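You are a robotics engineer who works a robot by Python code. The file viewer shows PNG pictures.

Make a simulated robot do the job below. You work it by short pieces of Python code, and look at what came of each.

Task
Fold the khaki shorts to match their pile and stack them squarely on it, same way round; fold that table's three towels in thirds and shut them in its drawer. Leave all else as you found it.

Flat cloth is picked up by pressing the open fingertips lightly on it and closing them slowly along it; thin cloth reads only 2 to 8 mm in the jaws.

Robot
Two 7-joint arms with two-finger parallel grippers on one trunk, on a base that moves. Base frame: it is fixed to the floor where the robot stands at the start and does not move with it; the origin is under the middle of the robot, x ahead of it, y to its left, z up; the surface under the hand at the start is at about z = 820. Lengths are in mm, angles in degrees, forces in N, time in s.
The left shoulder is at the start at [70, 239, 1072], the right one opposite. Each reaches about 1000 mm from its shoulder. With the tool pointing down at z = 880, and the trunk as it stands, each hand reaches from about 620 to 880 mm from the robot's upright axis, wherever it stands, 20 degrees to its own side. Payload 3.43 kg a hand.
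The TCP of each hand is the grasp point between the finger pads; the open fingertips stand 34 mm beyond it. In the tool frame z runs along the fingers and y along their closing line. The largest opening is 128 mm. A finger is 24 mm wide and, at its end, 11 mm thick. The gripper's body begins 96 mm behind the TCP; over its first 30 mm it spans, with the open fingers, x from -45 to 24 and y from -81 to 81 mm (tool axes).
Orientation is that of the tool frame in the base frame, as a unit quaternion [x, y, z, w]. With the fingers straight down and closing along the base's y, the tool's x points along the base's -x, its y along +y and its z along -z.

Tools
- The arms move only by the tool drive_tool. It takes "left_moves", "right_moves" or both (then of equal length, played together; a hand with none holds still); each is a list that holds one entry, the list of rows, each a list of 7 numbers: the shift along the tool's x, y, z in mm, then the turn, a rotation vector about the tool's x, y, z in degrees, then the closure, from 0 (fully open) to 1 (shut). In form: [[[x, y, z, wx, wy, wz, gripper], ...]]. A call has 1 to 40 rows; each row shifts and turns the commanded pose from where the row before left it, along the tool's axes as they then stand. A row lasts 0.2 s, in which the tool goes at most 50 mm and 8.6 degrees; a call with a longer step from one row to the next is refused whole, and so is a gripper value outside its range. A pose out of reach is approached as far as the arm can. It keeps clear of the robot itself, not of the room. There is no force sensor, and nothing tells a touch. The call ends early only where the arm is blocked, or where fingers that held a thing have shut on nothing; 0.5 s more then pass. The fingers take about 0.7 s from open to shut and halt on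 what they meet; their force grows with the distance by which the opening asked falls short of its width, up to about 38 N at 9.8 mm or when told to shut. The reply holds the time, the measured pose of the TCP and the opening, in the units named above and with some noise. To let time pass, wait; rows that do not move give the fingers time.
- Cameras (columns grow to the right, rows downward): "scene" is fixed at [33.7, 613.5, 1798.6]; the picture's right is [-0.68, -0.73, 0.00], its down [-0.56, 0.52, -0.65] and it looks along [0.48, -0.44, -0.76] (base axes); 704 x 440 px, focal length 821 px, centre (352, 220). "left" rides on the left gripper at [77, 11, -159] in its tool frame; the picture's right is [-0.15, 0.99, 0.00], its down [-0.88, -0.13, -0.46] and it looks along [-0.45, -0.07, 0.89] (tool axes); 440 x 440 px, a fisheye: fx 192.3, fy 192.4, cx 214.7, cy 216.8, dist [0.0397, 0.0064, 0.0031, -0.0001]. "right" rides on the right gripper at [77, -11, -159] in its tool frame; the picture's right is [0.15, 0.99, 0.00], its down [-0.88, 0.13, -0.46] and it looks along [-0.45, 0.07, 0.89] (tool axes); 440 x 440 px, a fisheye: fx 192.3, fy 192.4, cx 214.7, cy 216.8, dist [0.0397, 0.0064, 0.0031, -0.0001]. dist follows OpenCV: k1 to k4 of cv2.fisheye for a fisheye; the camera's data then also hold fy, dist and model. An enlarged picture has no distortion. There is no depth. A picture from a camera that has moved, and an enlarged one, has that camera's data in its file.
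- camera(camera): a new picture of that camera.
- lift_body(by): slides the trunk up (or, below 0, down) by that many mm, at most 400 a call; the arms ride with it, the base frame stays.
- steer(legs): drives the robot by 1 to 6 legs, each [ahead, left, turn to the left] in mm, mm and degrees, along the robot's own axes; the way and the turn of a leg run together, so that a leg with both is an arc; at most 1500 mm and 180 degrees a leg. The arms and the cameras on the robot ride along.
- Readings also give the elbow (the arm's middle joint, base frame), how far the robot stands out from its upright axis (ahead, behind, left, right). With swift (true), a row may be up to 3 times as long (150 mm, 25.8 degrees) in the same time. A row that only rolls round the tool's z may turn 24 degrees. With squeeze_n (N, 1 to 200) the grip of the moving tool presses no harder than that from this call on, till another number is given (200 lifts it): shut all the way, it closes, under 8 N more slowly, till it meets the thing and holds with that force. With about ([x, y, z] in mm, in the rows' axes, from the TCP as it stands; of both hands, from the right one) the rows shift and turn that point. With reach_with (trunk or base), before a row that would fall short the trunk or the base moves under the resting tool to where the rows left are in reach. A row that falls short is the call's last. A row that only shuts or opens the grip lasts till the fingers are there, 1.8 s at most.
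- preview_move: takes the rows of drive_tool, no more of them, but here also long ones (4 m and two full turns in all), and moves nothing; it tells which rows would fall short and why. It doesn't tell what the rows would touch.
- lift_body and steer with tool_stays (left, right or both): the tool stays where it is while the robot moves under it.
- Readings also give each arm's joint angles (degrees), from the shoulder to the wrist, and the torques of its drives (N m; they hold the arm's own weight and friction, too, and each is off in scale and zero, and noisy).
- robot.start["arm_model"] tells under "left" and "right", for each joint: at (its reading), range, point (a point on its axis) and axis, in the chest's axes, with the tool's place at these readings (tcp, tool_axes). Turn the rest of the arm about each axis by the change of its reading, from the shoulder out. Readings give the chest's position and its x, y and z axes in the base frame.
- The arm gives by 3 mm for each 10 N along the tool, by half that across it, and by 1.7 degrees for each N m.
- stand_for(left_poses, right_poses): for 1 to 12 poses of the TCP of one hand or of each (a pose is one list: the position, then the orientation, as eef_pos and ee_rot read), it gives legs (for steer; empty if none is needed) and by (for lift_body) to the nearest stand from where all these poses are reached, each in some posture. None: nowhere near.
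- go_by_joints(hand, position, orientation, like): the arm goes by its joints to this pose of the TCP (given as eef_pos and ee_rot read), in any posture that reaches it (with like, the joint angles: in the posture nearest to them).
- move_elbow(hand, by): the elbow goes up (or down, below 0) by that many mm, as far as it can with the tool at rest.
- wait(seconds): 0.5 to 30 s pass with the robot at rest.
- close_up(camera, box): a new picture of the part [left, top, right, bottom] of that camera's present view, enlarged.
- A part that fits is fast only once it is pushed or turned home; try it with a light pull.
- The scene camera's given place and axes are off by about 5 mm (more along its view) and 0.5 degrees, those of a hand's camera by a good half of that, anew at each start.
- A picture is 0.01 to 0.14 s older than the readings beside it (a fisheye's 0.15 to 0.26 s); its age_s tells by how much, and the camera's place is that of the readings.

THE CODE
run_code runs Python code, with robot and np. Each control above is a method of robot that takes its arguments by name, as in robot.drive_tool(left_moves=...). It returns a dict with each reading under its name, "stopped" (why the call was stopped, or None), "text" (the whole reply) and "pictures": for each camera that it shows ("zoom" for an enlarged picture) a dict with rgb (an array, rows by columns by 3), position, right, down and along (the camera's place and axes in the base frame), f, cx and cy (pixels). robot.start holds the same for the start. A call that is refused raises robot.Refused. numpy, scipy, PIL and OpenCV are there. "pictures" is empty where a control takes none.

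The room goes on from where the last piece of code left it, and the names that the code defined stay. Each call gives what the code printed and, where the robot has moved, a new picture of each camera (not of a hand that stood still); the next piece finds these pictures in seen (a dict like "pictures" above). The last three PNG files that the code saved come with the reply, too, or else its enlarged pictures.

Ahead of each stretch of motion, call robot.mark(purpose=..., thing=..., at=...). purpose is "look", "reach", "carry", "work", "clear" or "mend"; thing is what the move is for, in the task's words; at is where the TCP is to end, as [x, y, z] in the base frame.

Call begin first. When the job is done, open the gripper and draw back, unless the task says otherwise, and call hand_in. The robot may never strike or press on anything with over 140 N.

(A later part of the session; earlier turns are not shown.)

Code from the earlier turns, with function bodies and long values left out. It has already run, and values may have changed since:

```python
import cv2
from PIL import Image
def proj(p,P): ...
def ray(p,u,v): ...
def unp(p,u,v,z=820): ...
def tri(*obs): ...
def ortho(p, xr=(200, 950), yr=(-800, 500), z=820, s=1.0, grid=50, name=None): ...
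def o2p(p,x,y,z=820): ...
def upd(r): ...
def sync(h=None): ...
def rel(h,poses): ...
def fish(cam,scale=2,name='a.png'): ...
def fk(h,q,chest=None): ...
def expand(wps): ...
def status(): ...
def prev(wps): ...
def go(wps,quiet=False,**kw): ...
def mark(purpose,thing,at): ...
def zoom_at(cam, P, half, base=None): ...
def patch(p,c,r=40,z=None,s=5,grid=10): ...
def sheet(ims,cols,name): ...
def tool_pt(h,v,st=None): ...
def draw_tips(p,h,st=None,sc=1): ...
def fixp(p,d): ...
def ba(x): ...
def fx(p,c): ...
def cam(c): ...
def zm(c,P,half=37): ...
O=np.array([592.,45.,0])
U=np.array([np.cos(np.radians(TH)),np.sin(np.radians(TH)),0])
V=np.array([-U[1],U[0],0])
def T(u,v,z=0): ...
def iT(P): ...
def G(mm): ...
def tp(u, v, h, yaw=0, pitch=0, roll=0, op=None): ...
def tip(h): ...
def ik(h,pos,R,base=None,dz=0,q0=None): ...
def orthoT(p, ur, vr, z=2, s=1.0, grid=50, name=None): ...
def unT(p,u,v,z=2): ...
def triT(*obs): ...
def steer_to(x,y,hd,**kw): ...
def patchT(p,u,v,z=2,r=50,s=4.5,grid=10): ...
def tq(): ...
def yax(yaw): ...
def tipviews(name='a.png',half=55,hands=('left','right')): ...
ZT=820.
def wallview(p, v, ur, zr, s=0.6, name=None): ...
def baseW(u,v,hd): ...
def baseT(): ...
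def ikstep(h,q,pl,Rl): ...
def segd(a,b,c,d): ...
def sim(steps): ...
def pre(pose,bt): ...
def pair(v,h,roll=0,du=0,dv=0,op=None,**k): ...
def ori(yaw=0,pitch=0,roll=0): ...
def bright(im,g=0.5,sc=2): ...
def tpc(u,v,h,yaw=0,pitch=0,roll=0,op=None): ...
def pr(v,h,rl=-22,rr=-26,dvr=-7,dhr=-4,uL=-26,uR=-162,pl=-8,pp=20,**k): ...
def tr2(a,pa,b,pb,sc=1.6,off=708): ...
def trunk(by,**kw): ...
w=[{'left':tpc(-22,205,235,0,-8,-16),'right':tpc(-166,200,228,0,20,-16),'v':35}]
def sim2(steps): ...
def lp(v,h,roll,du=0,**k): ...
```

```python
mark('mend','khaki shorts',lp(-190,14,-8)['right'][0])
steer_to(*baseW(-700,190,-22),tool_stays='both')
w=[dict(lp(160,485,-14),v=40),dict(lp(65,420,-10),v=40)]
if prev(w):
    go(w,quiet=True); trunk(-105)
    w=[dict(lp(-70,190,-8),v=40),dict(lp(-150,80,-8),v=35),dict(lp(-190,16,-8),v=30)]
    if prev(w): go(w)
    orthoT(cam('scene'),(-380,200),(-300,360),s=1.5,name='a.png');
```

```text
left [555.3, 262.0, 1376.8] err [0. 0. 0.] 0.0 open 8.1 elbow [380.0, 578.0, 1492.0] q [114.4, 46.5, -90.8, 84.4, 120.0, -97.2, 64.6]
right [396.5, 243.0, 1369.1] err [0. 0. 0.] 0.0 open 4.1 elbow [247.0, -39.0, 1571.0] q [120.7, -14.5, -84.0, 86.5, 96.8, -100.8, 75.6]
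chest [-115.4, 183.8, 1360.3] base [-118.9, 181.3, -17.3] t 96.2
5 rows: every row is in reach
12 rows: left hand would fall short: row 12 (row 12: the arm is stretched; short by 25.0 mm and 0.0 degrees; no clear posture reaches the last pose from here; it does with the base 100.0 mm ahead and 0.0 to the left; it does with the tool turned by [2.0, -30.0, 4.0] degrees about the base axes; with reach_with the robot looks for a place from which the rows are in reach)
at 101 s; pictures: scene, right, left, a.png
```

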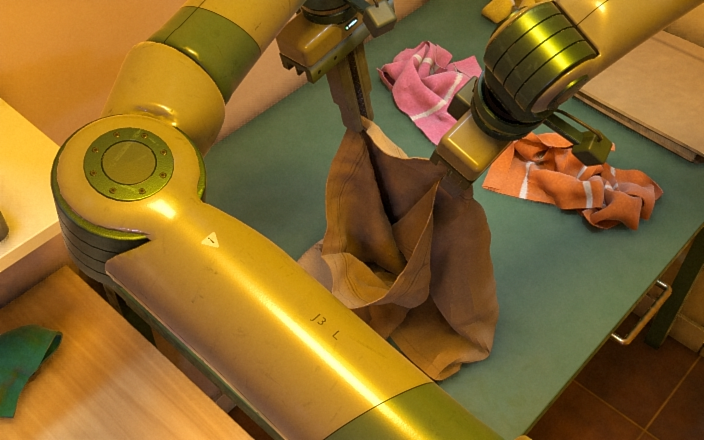

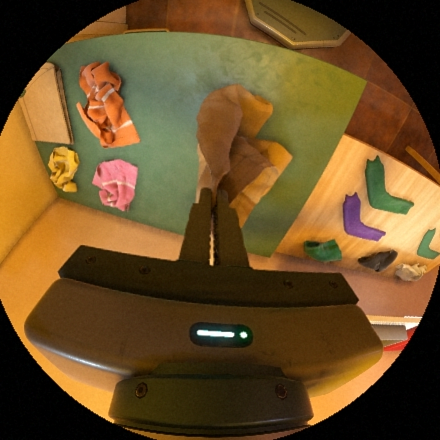

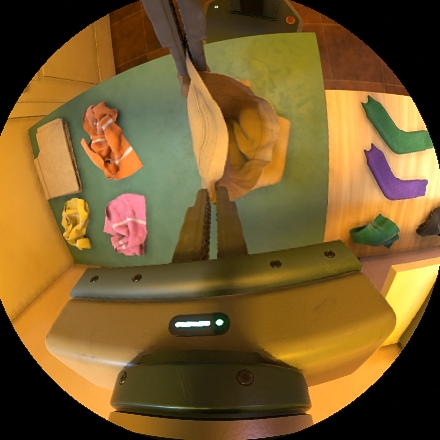

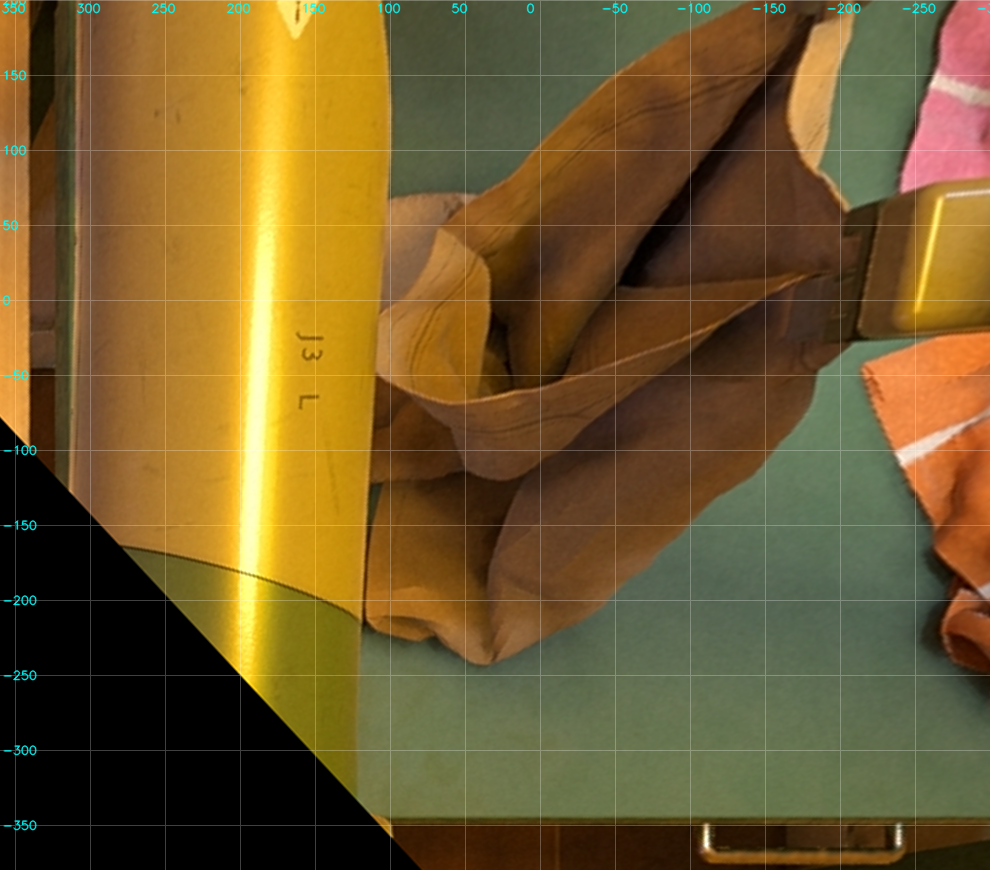

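```python
def lq(v,h,roll,pl=4,**k): return dict({'left':tpc(-25,v,h,0,pl,roll),'right':tpc(-168,v,h-2,0,22,roll)},**k)
w=[dict(lq(-70,185,-12,0),v=40),dict(lq(-160,80,-16),v=35),dict(lq(-205,16,-20),v=30)]
if prev(w):
    go(w); print(tip('left'),tip('right'))
    orthoT(cam('scene'),(-380,200),(-300,360),s=1.5,name='a.png');
```

```text
12 rows: every row is in reach
left [579.6, -153.1, 867.3] err [ 0.1 -3.2 -0.6] 0.4 open 8.1 elbow [403.0, 220.0, 1176.0] q [80.1, -2.1, -100.9, 47.9, 92.1, -55.2, 72.6]
right [425.9, -164.8, 862.7] err [-0.8 -2.3 -0.9] 0.2 open 4.1 elbow [191.0, -357.0, 1235.0] q [89.4, 28.9, -120.2, 111.6, 46.9, -72.6, 72.4]
chest [-116.3, 179.0, 1255.3] base [-118.9, 181.3, -17.3] t 104.6
[ -25.4 -208.2   15.4] [-168.9 -207.2   13.1]
at 105 s; pictures: scene, right, left, a.png
```

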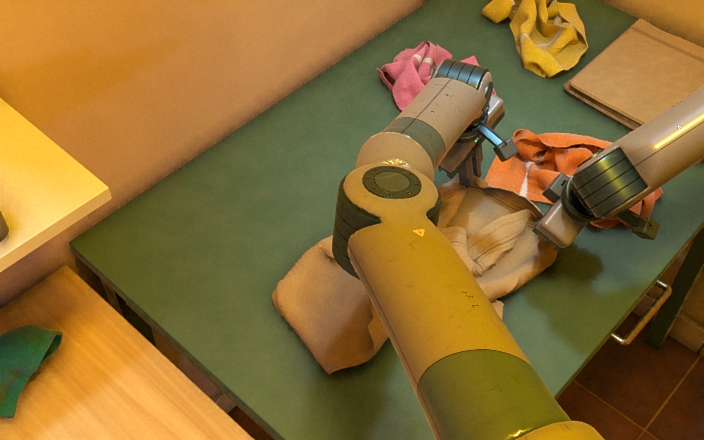

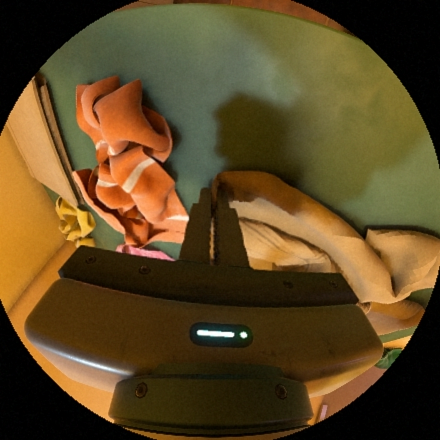

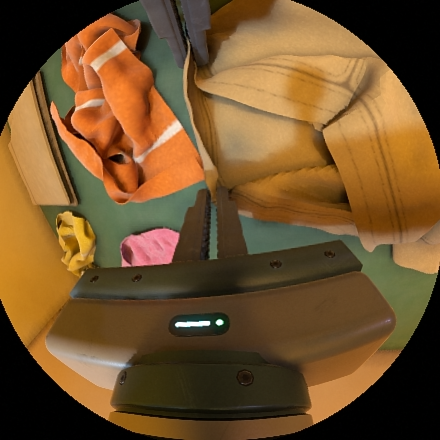

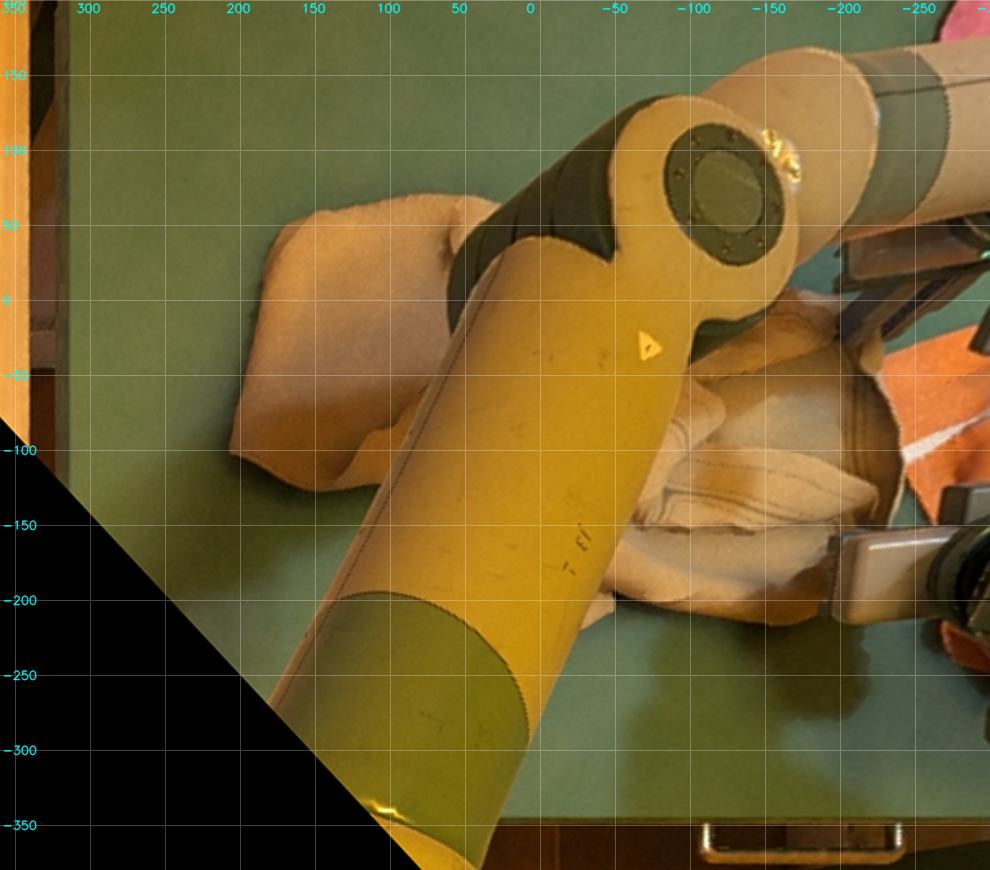

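```python
w=[{'left':tpc(-25,-205,26,0,4,-20,40),'n':2},{'left':tpc(-10,-170,110,0,4,-14,60),'v':40},{'left':tpc(70,20,190,0,4,0,60)}]
if prev(w):
    mark('mend','khaki shorts',w[-1]['left'][0]); go(w)
    a=zm('left',T(-70,-20,10),95); orthoT(a,(-300,130),(-260,260),z=15,s=2,name='a.png');
    Image.fromarray(bright(zm('left',T(-70,-40,20),50)['rgb'],0.9,2)).save('b.png')
```

```text
10 rows: every row is in reach
left [658.7, 71.6, 1042.4] err [ 0.8  1.5 -1.5] 0.1 open 60.0 elbow [441.0, 347.0, 1309.0] q [98.4, 15.6, -103.9, 59.9, 99.0, -82.2, 64.8]
right [426.3, -163.8, 862.9] err [-0.4 -1.3 -0.7] 0.2 open 4.1 elbow [191.0, -357.0, 1235.0] q [89.4, 28.9, -120.2, 111.7, 46.9, -72.7, 72.5]
chest [-115.8, 180.2, 1255.0] base [-118.9, 181.4, -17.3] t 108.6
at 109 s; pictures: scene, left, a.png, b.png
```

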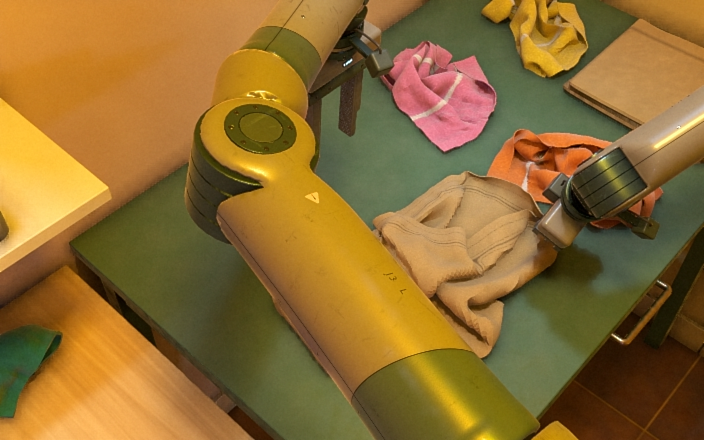

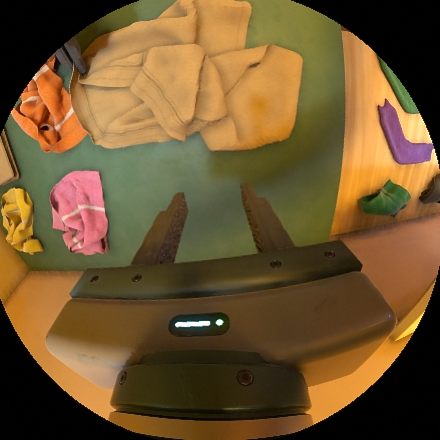

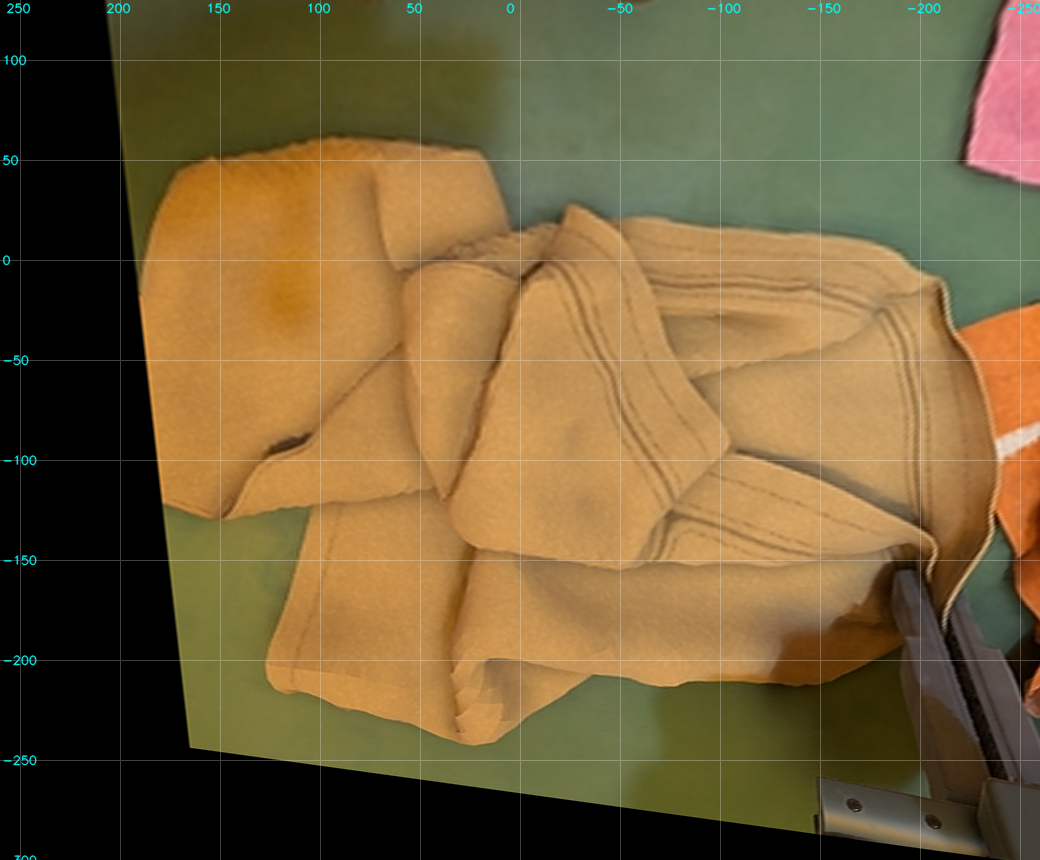

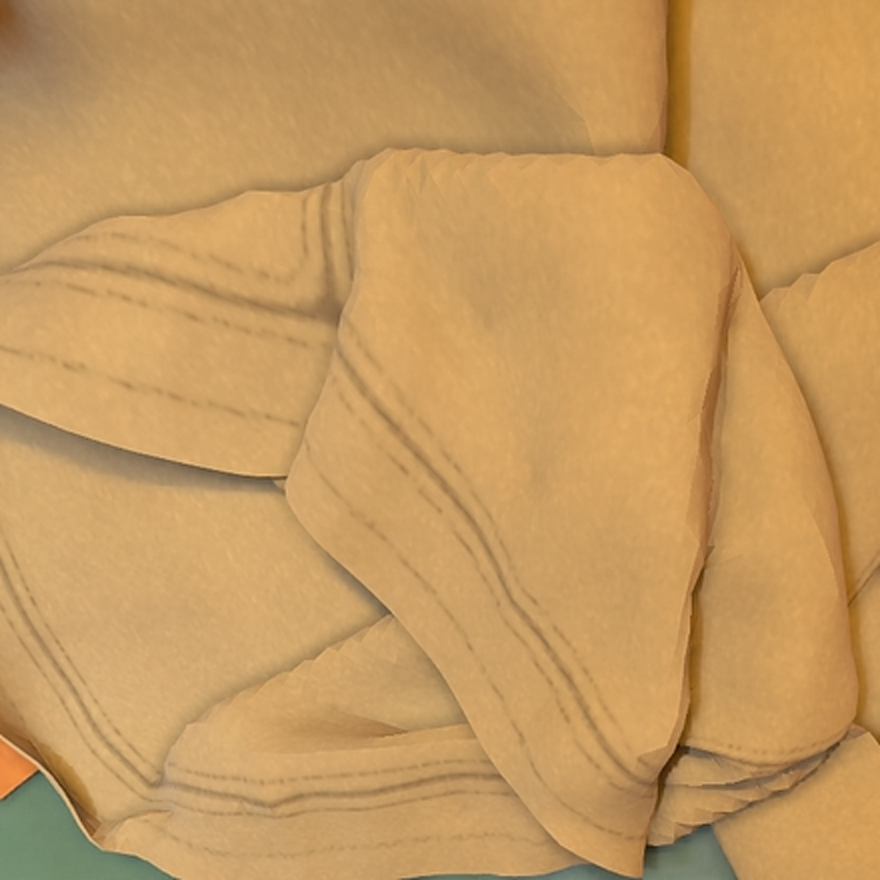

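```python
a=zm('left',T(-200,110,8),37); b=zm('scene',T(-215,80,8),45); c=zm('right',T(-200,110,8),37)
sheet([bright(a['rgb'],0.9,1.5),bright(c['rgb'],0.9,1.5)],2,'a.png')
sheet([patchT(a,-200,100,z=6,r=60,s=4),patchT(c,-200,100,z=6,r=60,s=4),patchT(b,-200,100,z=6,r=60,s=4)],3,'b.png')
```

```text
at 109 s; pictures: a.png, b.png
```

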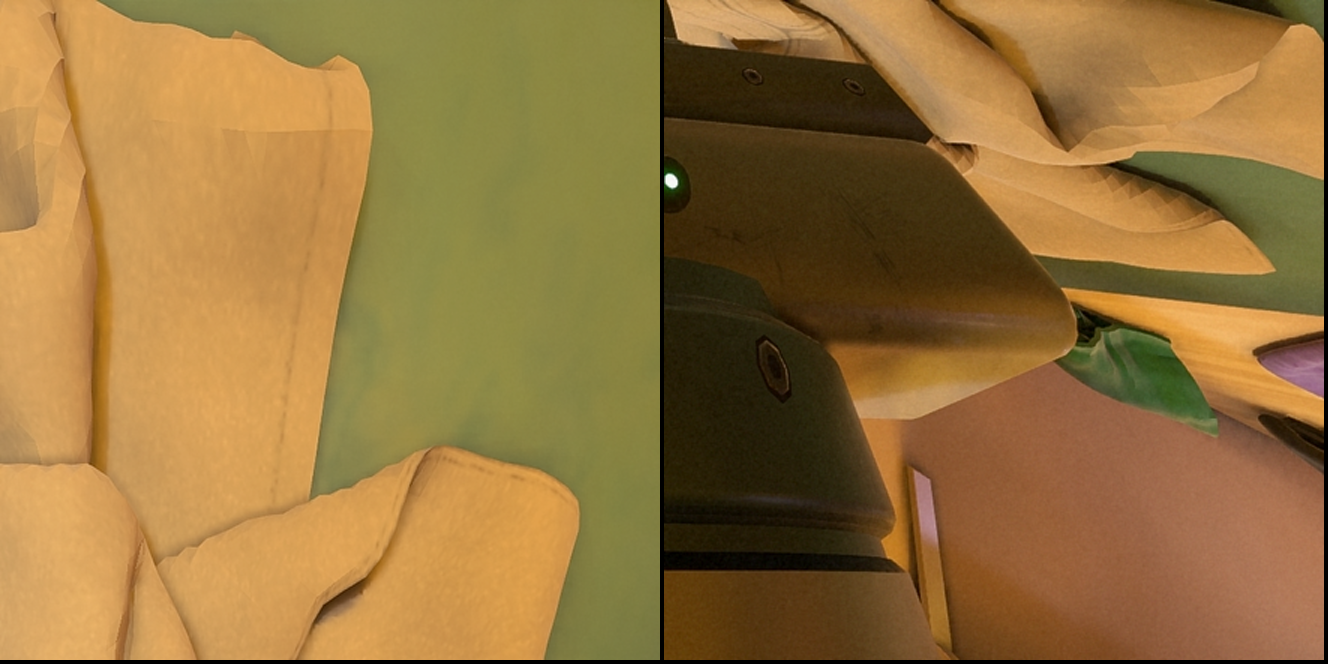

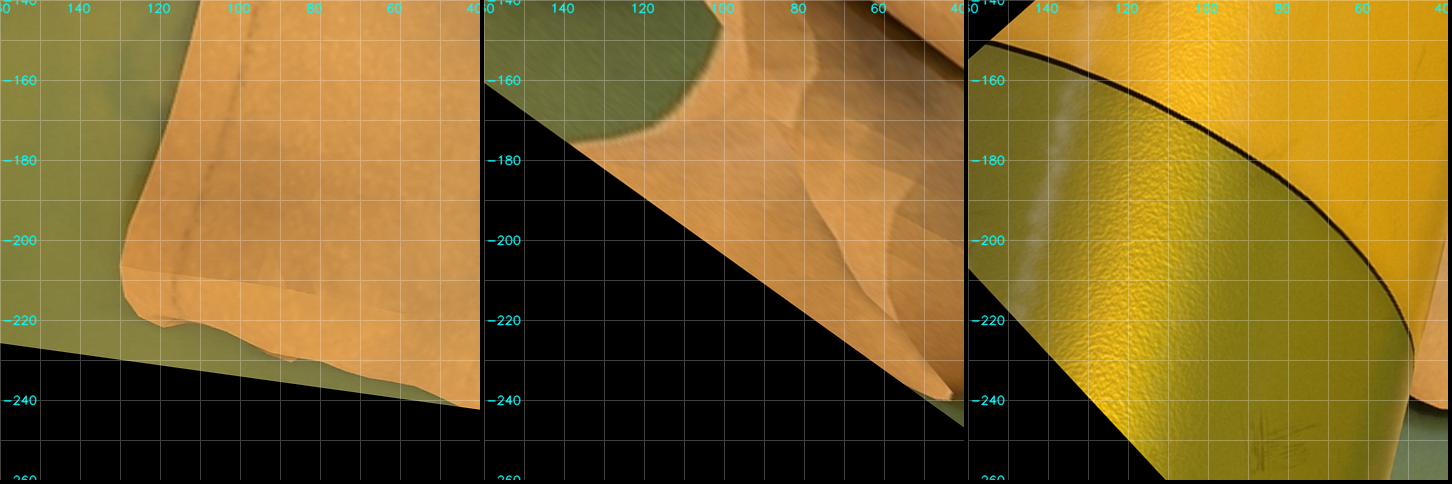

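```python
w=[{'left':tpc(-80,90,150,-50,2,0,56)},{'left':tpc(-215,125,75,-105,0,0,56)}]
if prev(w):
    mark('reach','khaki shorts',w[-1]['left'][0]); go(w)
    a=zm('left',T(-210,110,8),40)
    sheet([bright(a['rgb'],0.8,2),patchT(a,-210,110,z=6,r=60,s=5)],2,'a.png')
    Image.fromarray(bright(zm('left',T(-110,150,8),55)['rgb'],0.8,2)).save('b.png')
```

```text
14 rows: every row is in reach
left [367.9, 153.6, 928.3] err [-0.1  0.5 -0.7] 0.3 open 57.1 elbow [439.0, 470.0, 1266.0] q [93.4, 32.1, -109.5, 123.2, 82.6, -73.6, 8.4]
right [426.4, -163.7, 862.9] err [-0.3 -1.2 -0.7] 0.2 open 4.1 elbow [191.0, -357.0, 1234.0] q [89.5, 28.9, -120.2, 111.6, 47.1, -72.7, 72.4]
chest [-116.4, 180.6, 1253.6] base [-118.9, 181.4, -17.3] t 112.6
at 113 s; pictures: scene, left, a.png, b.png
```

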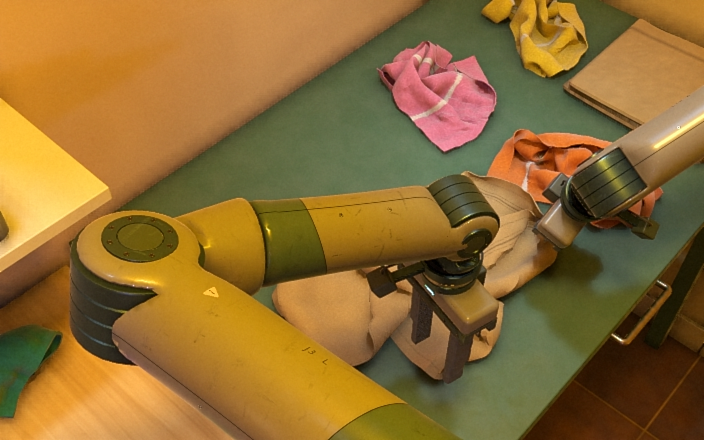

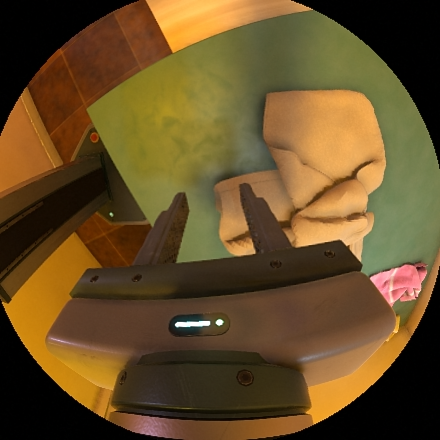

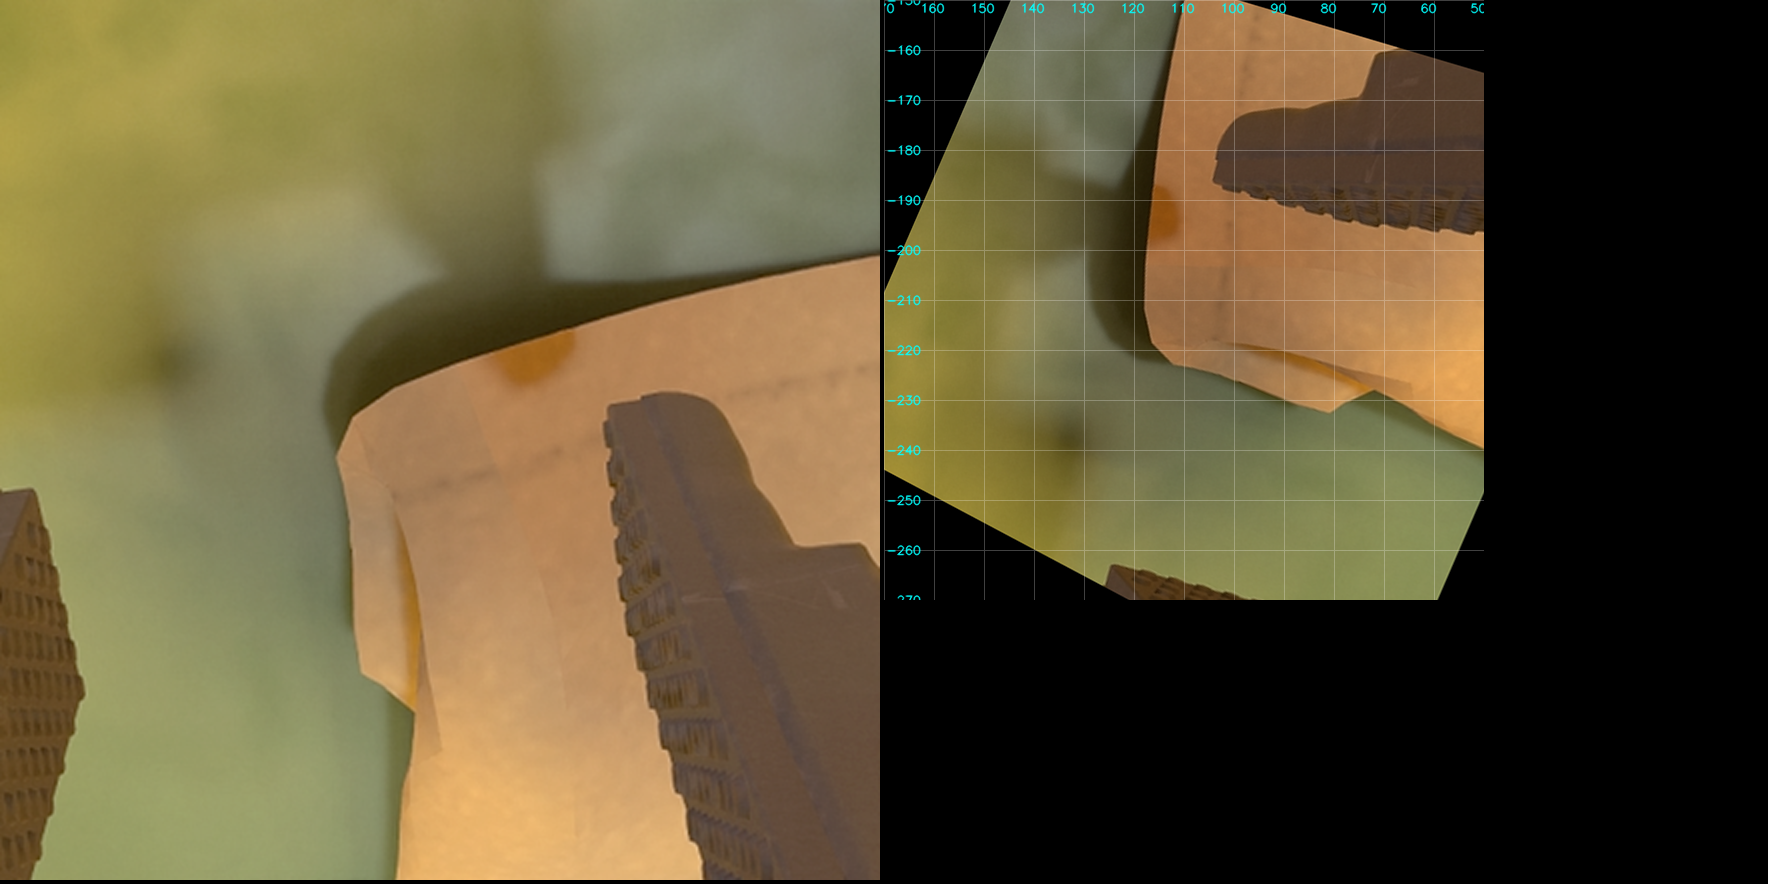

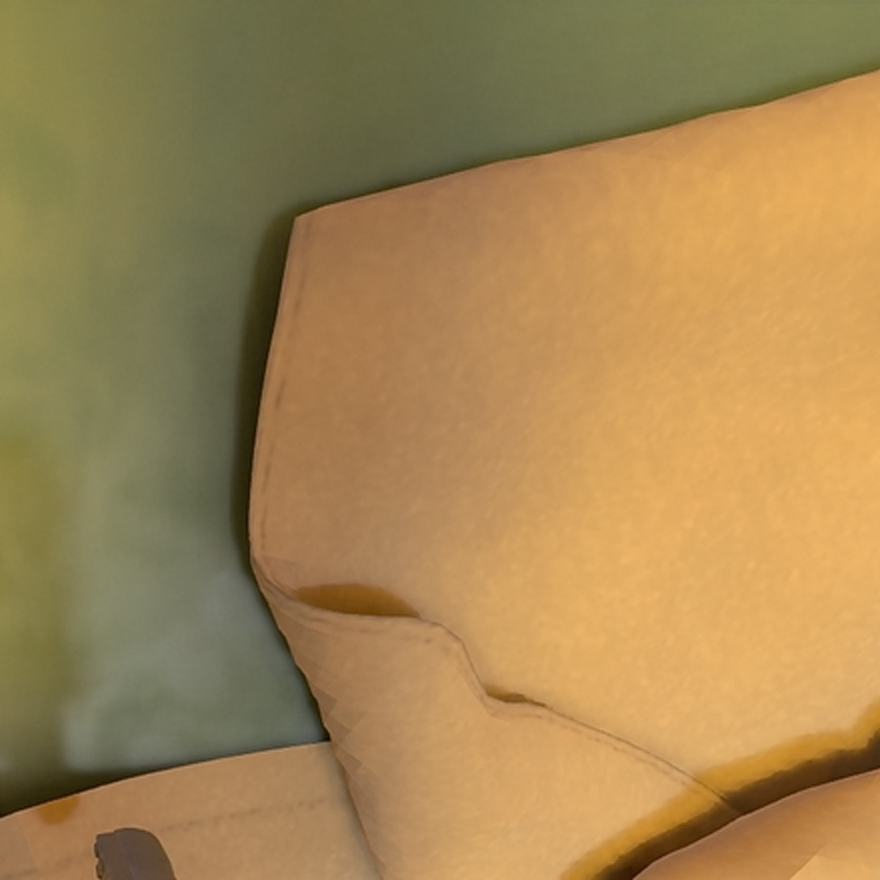

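```python
def pinch(h,u,v,yaw,inner,op=56,pitch=0,roll=0,hz=-0.5,comp=None,n=9,above=25):
    # returns waypoint lists: come down, close with the inner finger kept in place (inner=+1: on the tool's +y side)
    c=np.array([u,v])+inner*(op/2-4 if comp is None else comp)*yax(yaw)
    return [{h:tp(u,v,above,yaw,pitch,roll,op)},{h:tp(u,v,hz,yaw,pitch,roll,op),'v':13}],[{h:tp(*c,hz+0.5,yaw,pitch,roll,0),'n':n},{h:(None,None,None),'n':1}]
w1,w2=pinch('left',-216,106,-105,+1)
if prev(w1+w2):
    mark('reach','khaki shorts',w1[-1]['left'][0]); go(w1+w2)
    Image.fromarray(bright(zm('left',tool_pt('left',(0,0,34)),45)['rgb'],0.8,1.6)).save('a.png')
```

```text
14 rows: every row is in reach
left [391.2, 129.2, 856.7] err [-0.9 -0.5  2.7] 0.4 open 4.6 elbow [441.0, 441.0, 1219.0] q [86.4, 28.1, -112.2, 113.3, 76.9, -69.4, 4.7]
right [426.0, -163.8, 863.0] err [-0.7 -1.3 -0.6] 0.2 open 4.1 elbow [191.0, -356.0, 1235.0] q [89.3, 28.8, -120.3, 111.4, 46.9, -72.6, 72.4]
chest [-117.4, 180.7, 1255.9] base [-118.9, 181.4, -17.3] t 115.6
at 116 s; pictures: scene, left, a.png
```

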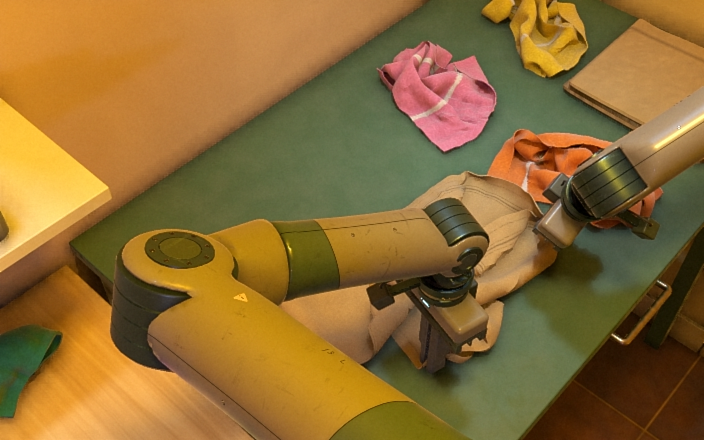

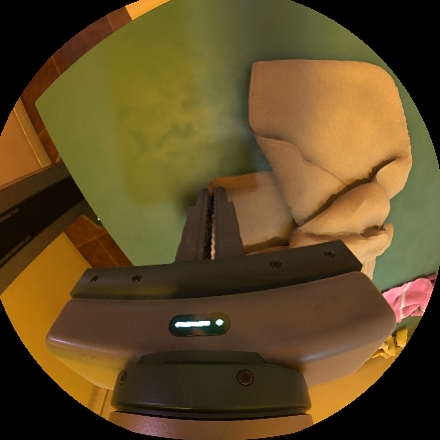

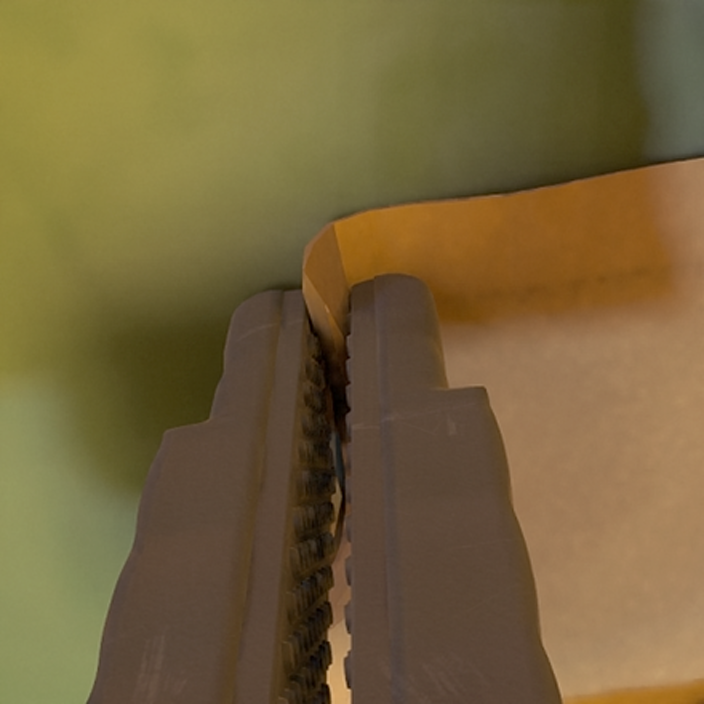

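```python
def seam(u,h,roll,dh=115,uR=None,hR=None,vL=232,vR=-180,**k):
    return dict({'left':tpc(u,vL,h,-95,0,roll),'right':tpc(u if uR is None else uR,vR,h-dh if hR is None else hR,-65,-15,roll)},**k)
B1=(-670,30,0)
s0=seam(-50,320,15)
w=[{'left':tpc(-150,125,150,-105,0,0),'right':tpc(-175,-222,90,-30,10,-10)},{'left':pre(s0['left'],B1),'right':pre(s0['right'],B1)}]
sim([('arms',w),('base',B1),('trunk',200),('arms',[seam(190,650,50),seam(-50,400,25),seam(-150,300,15)]),('trunk',-100),('base',(-800,30,0)),('arms',[seam(-400,10,10,uR=-285,hR=10)])])
prev(w)
```

```text
gap 128 vmin -440 | l e0 q[100, 35, -106, 115, 94, -78, -5] el[-125, 455, 490] | r e0 q[94, 30, -109, 100, 79, -81, 80] el[-432, -376, 452]
  gap 203 vmin -523 | l e0 q[114, 42, -99, 109, 96, -84, -29] el[-157, 515, 564] | r e0 q[96, 51, -95, 105, 100, -69, 116] el[-566, -459, 459]
base (-670, 30, 0) {'left': array([-49.8, 230.1, 320. ]), 'right': array([ -49.8, -181.9,  205. ])}
trunk 200
  gap 348 vmin -587 | l e0 q[112, 35, -97, 84, 70, -63, -39] el[-255, 483, 769] | r e0 q[92, 42, -82, 74, 102, -49, 86] el[-260, -476, 649]
  gap 348 vmin -610 | l e0 q[103, 46, -105, 122, 71, -73, -15] el[-286, 553, 696] | r e0 q[83, 55, -98, 110, 82, -50, 118] el[-330, -545, 594]
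  gap 348 vmin -612 | l e0 q[95, 47, -110, 131, 67, -73, -7] el[-285, 558, 648] | r e0 q[75, 55, -104, 117, 73, -50, 128] el[-339, -546, 556]
trunk -100
base (-800, 30, 0) {'left': array([-280.,  232.,  200.]), 'right': array([-280., -180.,   85.])}
  gap 341 vmin -606 | l e0 q[71, 44, -120, 132, 39, -71, 7] el[-424, 544, 413] | r e0 q[70, 50, -107, 108, 73, -48, 125] el[-451, -521, 422]
13 rows: every row is in reach
at 118 s; pictures: scene
```

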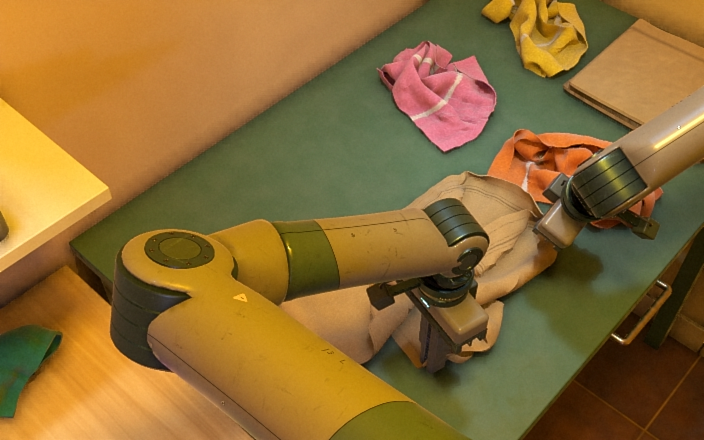

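```python
B1=(-745,30,0)
s0=seam(-90,320,15,vR=-165)
w=[{'left':tpc(-165,125,150,-108,0,0),'right':tpc(-178,-212,95,-30,10,-10),'v':35},{'left':pre(s0['left'],B1),'right':pre(s0['right'],B1)}]
top=seam(170,660,58)
sim([('arms',w),('base',B1),('trunk',110),('arms',[top,seam(-50,400,25),seam(-400,10,10,uR=-285,hR=10)])])
if prev(w):
    mark('mend','khaki shorts',top['left'][0]); go(w,quiet=True); steer_to(*baseW(*B1)); trunk(110)
    if prev([top]): go([dict(top,v=35)])
```

```text
gap 125 vmin -437 | l e0 q[100, 35, -106, 117, 93, -77, -5] el[-125, 453, 491] | r e0 q[95, 29, -109, 102, 79, -81, 81] el[-429, -373, 454]
  gap 191 vmin -509 | l e0 q[112, 40, -99, 102, 95, -83, -33] el[-151, 497, 562] | r e0 q[95, 47, -94, 98, 101, -70, 113] el[-534, -445, 457]
base (-745, 30, 0) {'left': array([-89.8, 230.1, 320. ]), 'right': array([ -89.8, -166.9,  205. ])}
trunk 110
  gap 345 vmin -565 | l e0 q[115, 29, -94, 69, 72, -59, -47] el[-319, 444, 706] | r e0 q[96, 35, -76, 59, 106, -51, 76] el[-310, -435, 586]
  gap 348 vmin -581 | l e0 q[109, 41, -101, 105, 83, -75, -30] el[-348, 525, 647] | r e0 q[90, 49, -93, 97, 95, -59, 108] el[-371, -517, 539]
  gap 343 vmin -606 | l e0 q[67, 44, -123, 137, 31, -75, 14] el[-381, 545, 397] | r e0 q[67, 53, -108, 116, 64, -48, 133] el[-419, -537, 422]
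13 rows: every row is in reach
left [478.0, 265.7, 1171.8] err [0. 0. 0.] 0.0 open 4.6 elbow [205.0, 535.0, 1382.0] q [112.1, 39.9, -98.8, 102.5, 94.9, -83.5, -33.1]
right [509.9, -144.7, 1055.5] err [0. 0. 0.] 0.0 open 4.1 elbow [263.0, -484.0, 1280.0] q [94.8, 47.0, -93.5, 98.3, 100.7, -69.7, 112.7]
chest [-150.9, 19.3, 1255.0] base [-154.0, 20.5, 4.0] t 125.4
8 rows: every row is in reach
left [715.9, 288.0, 1498.7] err [ 1.  -1.7  0.7] 0.3 open 4.6 elbow [237.0, 468.0, 1530.0] q [115.4, 29.3, -93.9, 70.5, 70.5, -59.9, -46.1]
right [755.6, -141.7, 1383.5] err [0.2 1.1 1.1] 0.4 open 4.1 elbow [310.0, -409.0, 1407.0] q [95.2, 35.0, -74.2, 58.9, 105.3, -52.6, 75.4]
chest [-148.7, 20.0, 1364.3] base [-153.9, 20.5, 4.0] t 130.3
at 130 s; pictures: scene, right, left
```

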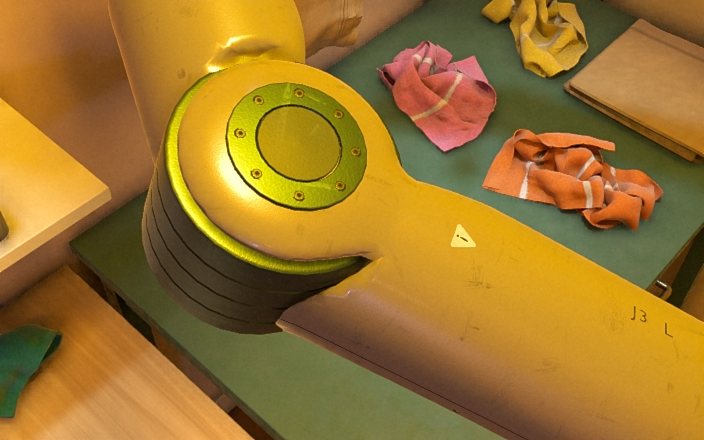

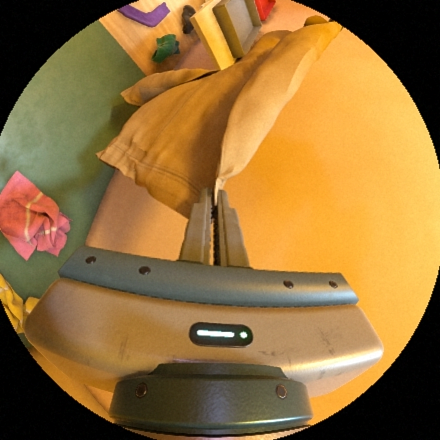

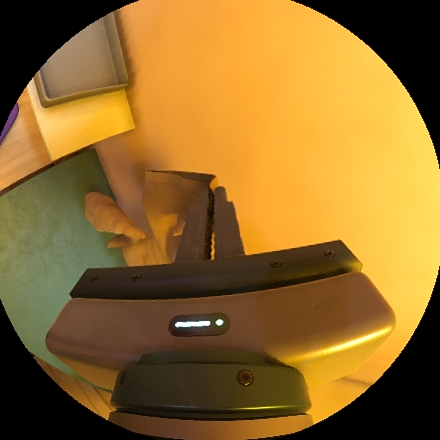

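```python
def planeU(p,u,vr,hr,s=1,grid=50):
    # view of the plane u=const as seen from the robot: left = +v, up = +z
    vs=np.arange(vr[1],vr[0],-1/s); hs=np.arange(hr[1],hr[0],-1/s); H,Vv=np.meshgrid(hs,vs,indexing='ij')
    Pw=O+u*U+Vv[...,None]*V+(H[...,None]+ZT)*np.array([0,0,1.]); uv=proj(p,Pw).astype(np.float32)
    im=cv2.remap(np.ascontiguousarray(p['rgb']),uv[...,0],uv[...,1],cv2.INTER_CUBIC); ov=im.copy()
    for v in range(int(np.ceil(vr[0]/grid))*grid,vr[1],grid): c=int((vr[1]-v)*s); cv2.line(ov,(c,0),(c,im.shape[0]),(255,255,255),1)
    for h in range(int(np.ceil(hr[0]/grid))*grid,hr[1],grid): r_=int((hr[1]-h)*s); cv2.line(ov,(0,r_),(im.shape[1],r_),(255,255,255),1)
    im=cv2.addWeighted(ov,0.25,im,0.75,0)
    for v in range(int(np.ceil(vr[0]/grid))*grid,vr[1],grid): cv2.putText(im,str(v),(int((vr[1]-v)*s)-14,12),0,0.4,(0,255,255),1,cv2.LINE_AA)
    for h in range(int(np.ceil(hr[0]/grid))*grid,hr[1],grid): cv2.putText(im,str(h),(2,int((hr[1]-h)*s)+4),0,0.4,(0,255,255),1,cv2.LINE_AA)
    return im
Rr=cam('right'); Ll=cam('left')
sheet([planeU(Rr,170,(-300,350),(-100,720)),planeU(Ll,170,(-300,350),(-100,720))],2,'a.png')
a=fx(robot.close_up(camera='right',box=[90,50,230,190])['pictures']['zoom'],'right'); b=fx(robot.close_up(camera='left',box=[75,160,205,290])['pictures']['zoom'],'left')
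sheet([bright(a['rgb'],0.9,1.6),bright(b['rgb'],0.9,1.6)],2,'b.png')
print(iT(tri((Rr,122,96),(Ll,88,196))[0]),tri((Rr,122,96),(Ll,88,196))[1])
```

```text
[234.5 152.6  18.7] [13.1 13.1]
at 133 s; pictures: a.png, b.png
```

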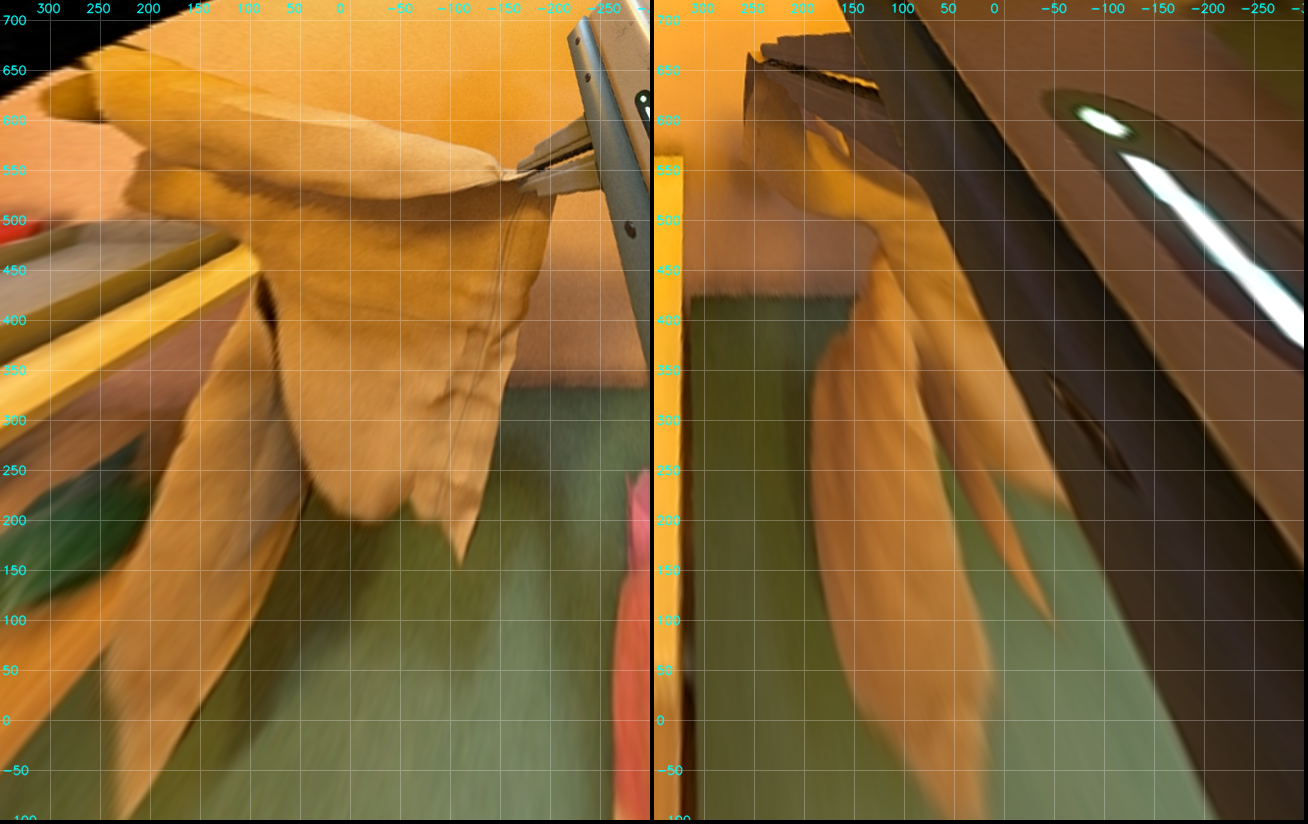

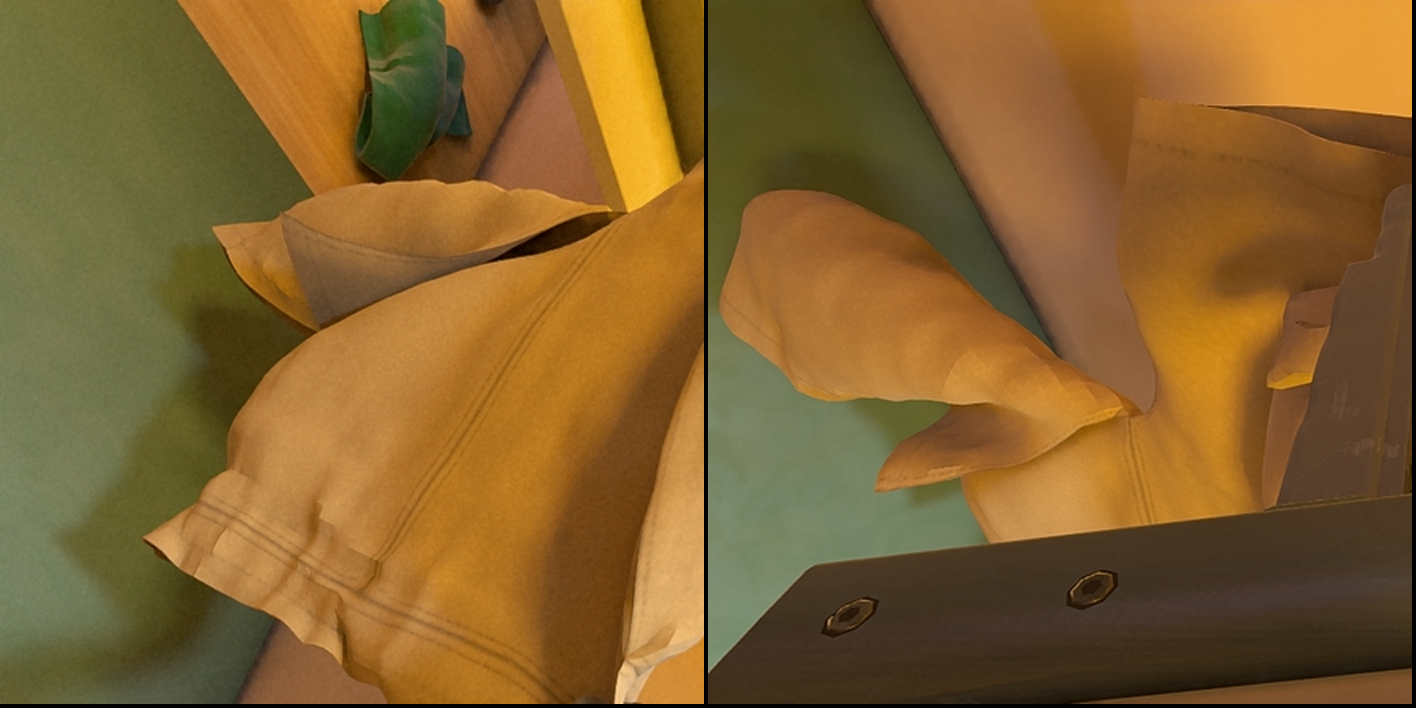

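```python
w=[dict(seam(235,645,58),v=30),dict(seam(220,612,55),v=30),dict(seam(105,500,40),v=35),dict(seam(-97,298,15),v=35),dict(seam(-235,160,0),v=35),
   dict(seam(-300,95,-5,uR=-268,hR=16),v=30),dict(seam(-385,16,-8,uR=-272,hR=12),v=30)]
sim([('arms',w)])
if prev(w):
    mark('mend','khaki shorts',w[-1]['left'][0]); go(w)
    orthoT(cam('scene'),(-420,330),(-300,360),s=1.4,name='a.png');
```

```text
gap 348 vmin -473 | l e0 q[111, 21, -93, 50, 75, -54, -59] el[-285, 390, 687] | r e0 q[96, 21, -70, 27, 111, -58, 55] el[-266, -334, 592]
  gap 348 vmin -426 | l e0 q[110, 23, -94, 56, 74, -56, -55] el[-287, 407, 679] | r e0 q[93, 25, -72, 37, 109, -57, 61] el[-273, -362, 574]
  gap 348 vmin -521 | l e0 q[109, 33, -97, 81, 77, -68, -42] el[-313, 476, 662] | r e0 q[90, 39, -82, 70, 101, -57, 87] el[-322, -456, 544]
  gap 348 vmin -570 | l e0 q[101, 42, -103, 109, 83, -75, -27] el[-333, 530, 601] | r e0 q[82, 48, -95, 97, 92, -61, 110] el[-365, -506, 496]
  gap 320 vmin -572 | l e0 q[90, 43, -109, 119, 81, -73, -17] el[-335, 538, 532] | r e0 q[73, 47, -104, 105, 85, -60, 121] el[-376, -503, 440]
  gap 308 vmin -565 | l e0 q[83, 43, -113, 122, 76, -71, -12] el[-338, 538, 491] | r e0 q[71, 45, -106, 104, 85, -61, 123] el[-373, -494, 425]
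  gap 308 vmin -557 | l e0 q[73, 42, -118, 126, 63, -68, -4] el[-350, 534, 429] | r e0 q[71, 44, -106, 102, 87, -63, 122] el[-366, -486, 422]
31 rows: every row is in reach
left [193.4, 245.8, 870.6] err [-1.7 -0.9  0.9] 0.3 open 4.3 elbow [197.0, 550.0, 1252.0] q [73.0, 42.0, -118.2, 125.7, 62.5, -67.7, -3.3]
right [342.3, -161.1, 866.3] err [-0.6 -0.3  1.8] 0.2 open 4.1 elbow [258.0, -466.0, 1250.0] q [71.3, 43.7, -106.9, 101.5, 87.5, -62.0, 122.0]
chest [-151.7, 20.4, 1365.0] base [-153.9, 20.4, 4.0] t 142.3
at 143 s; pictures: scene, right, left, a.png
```

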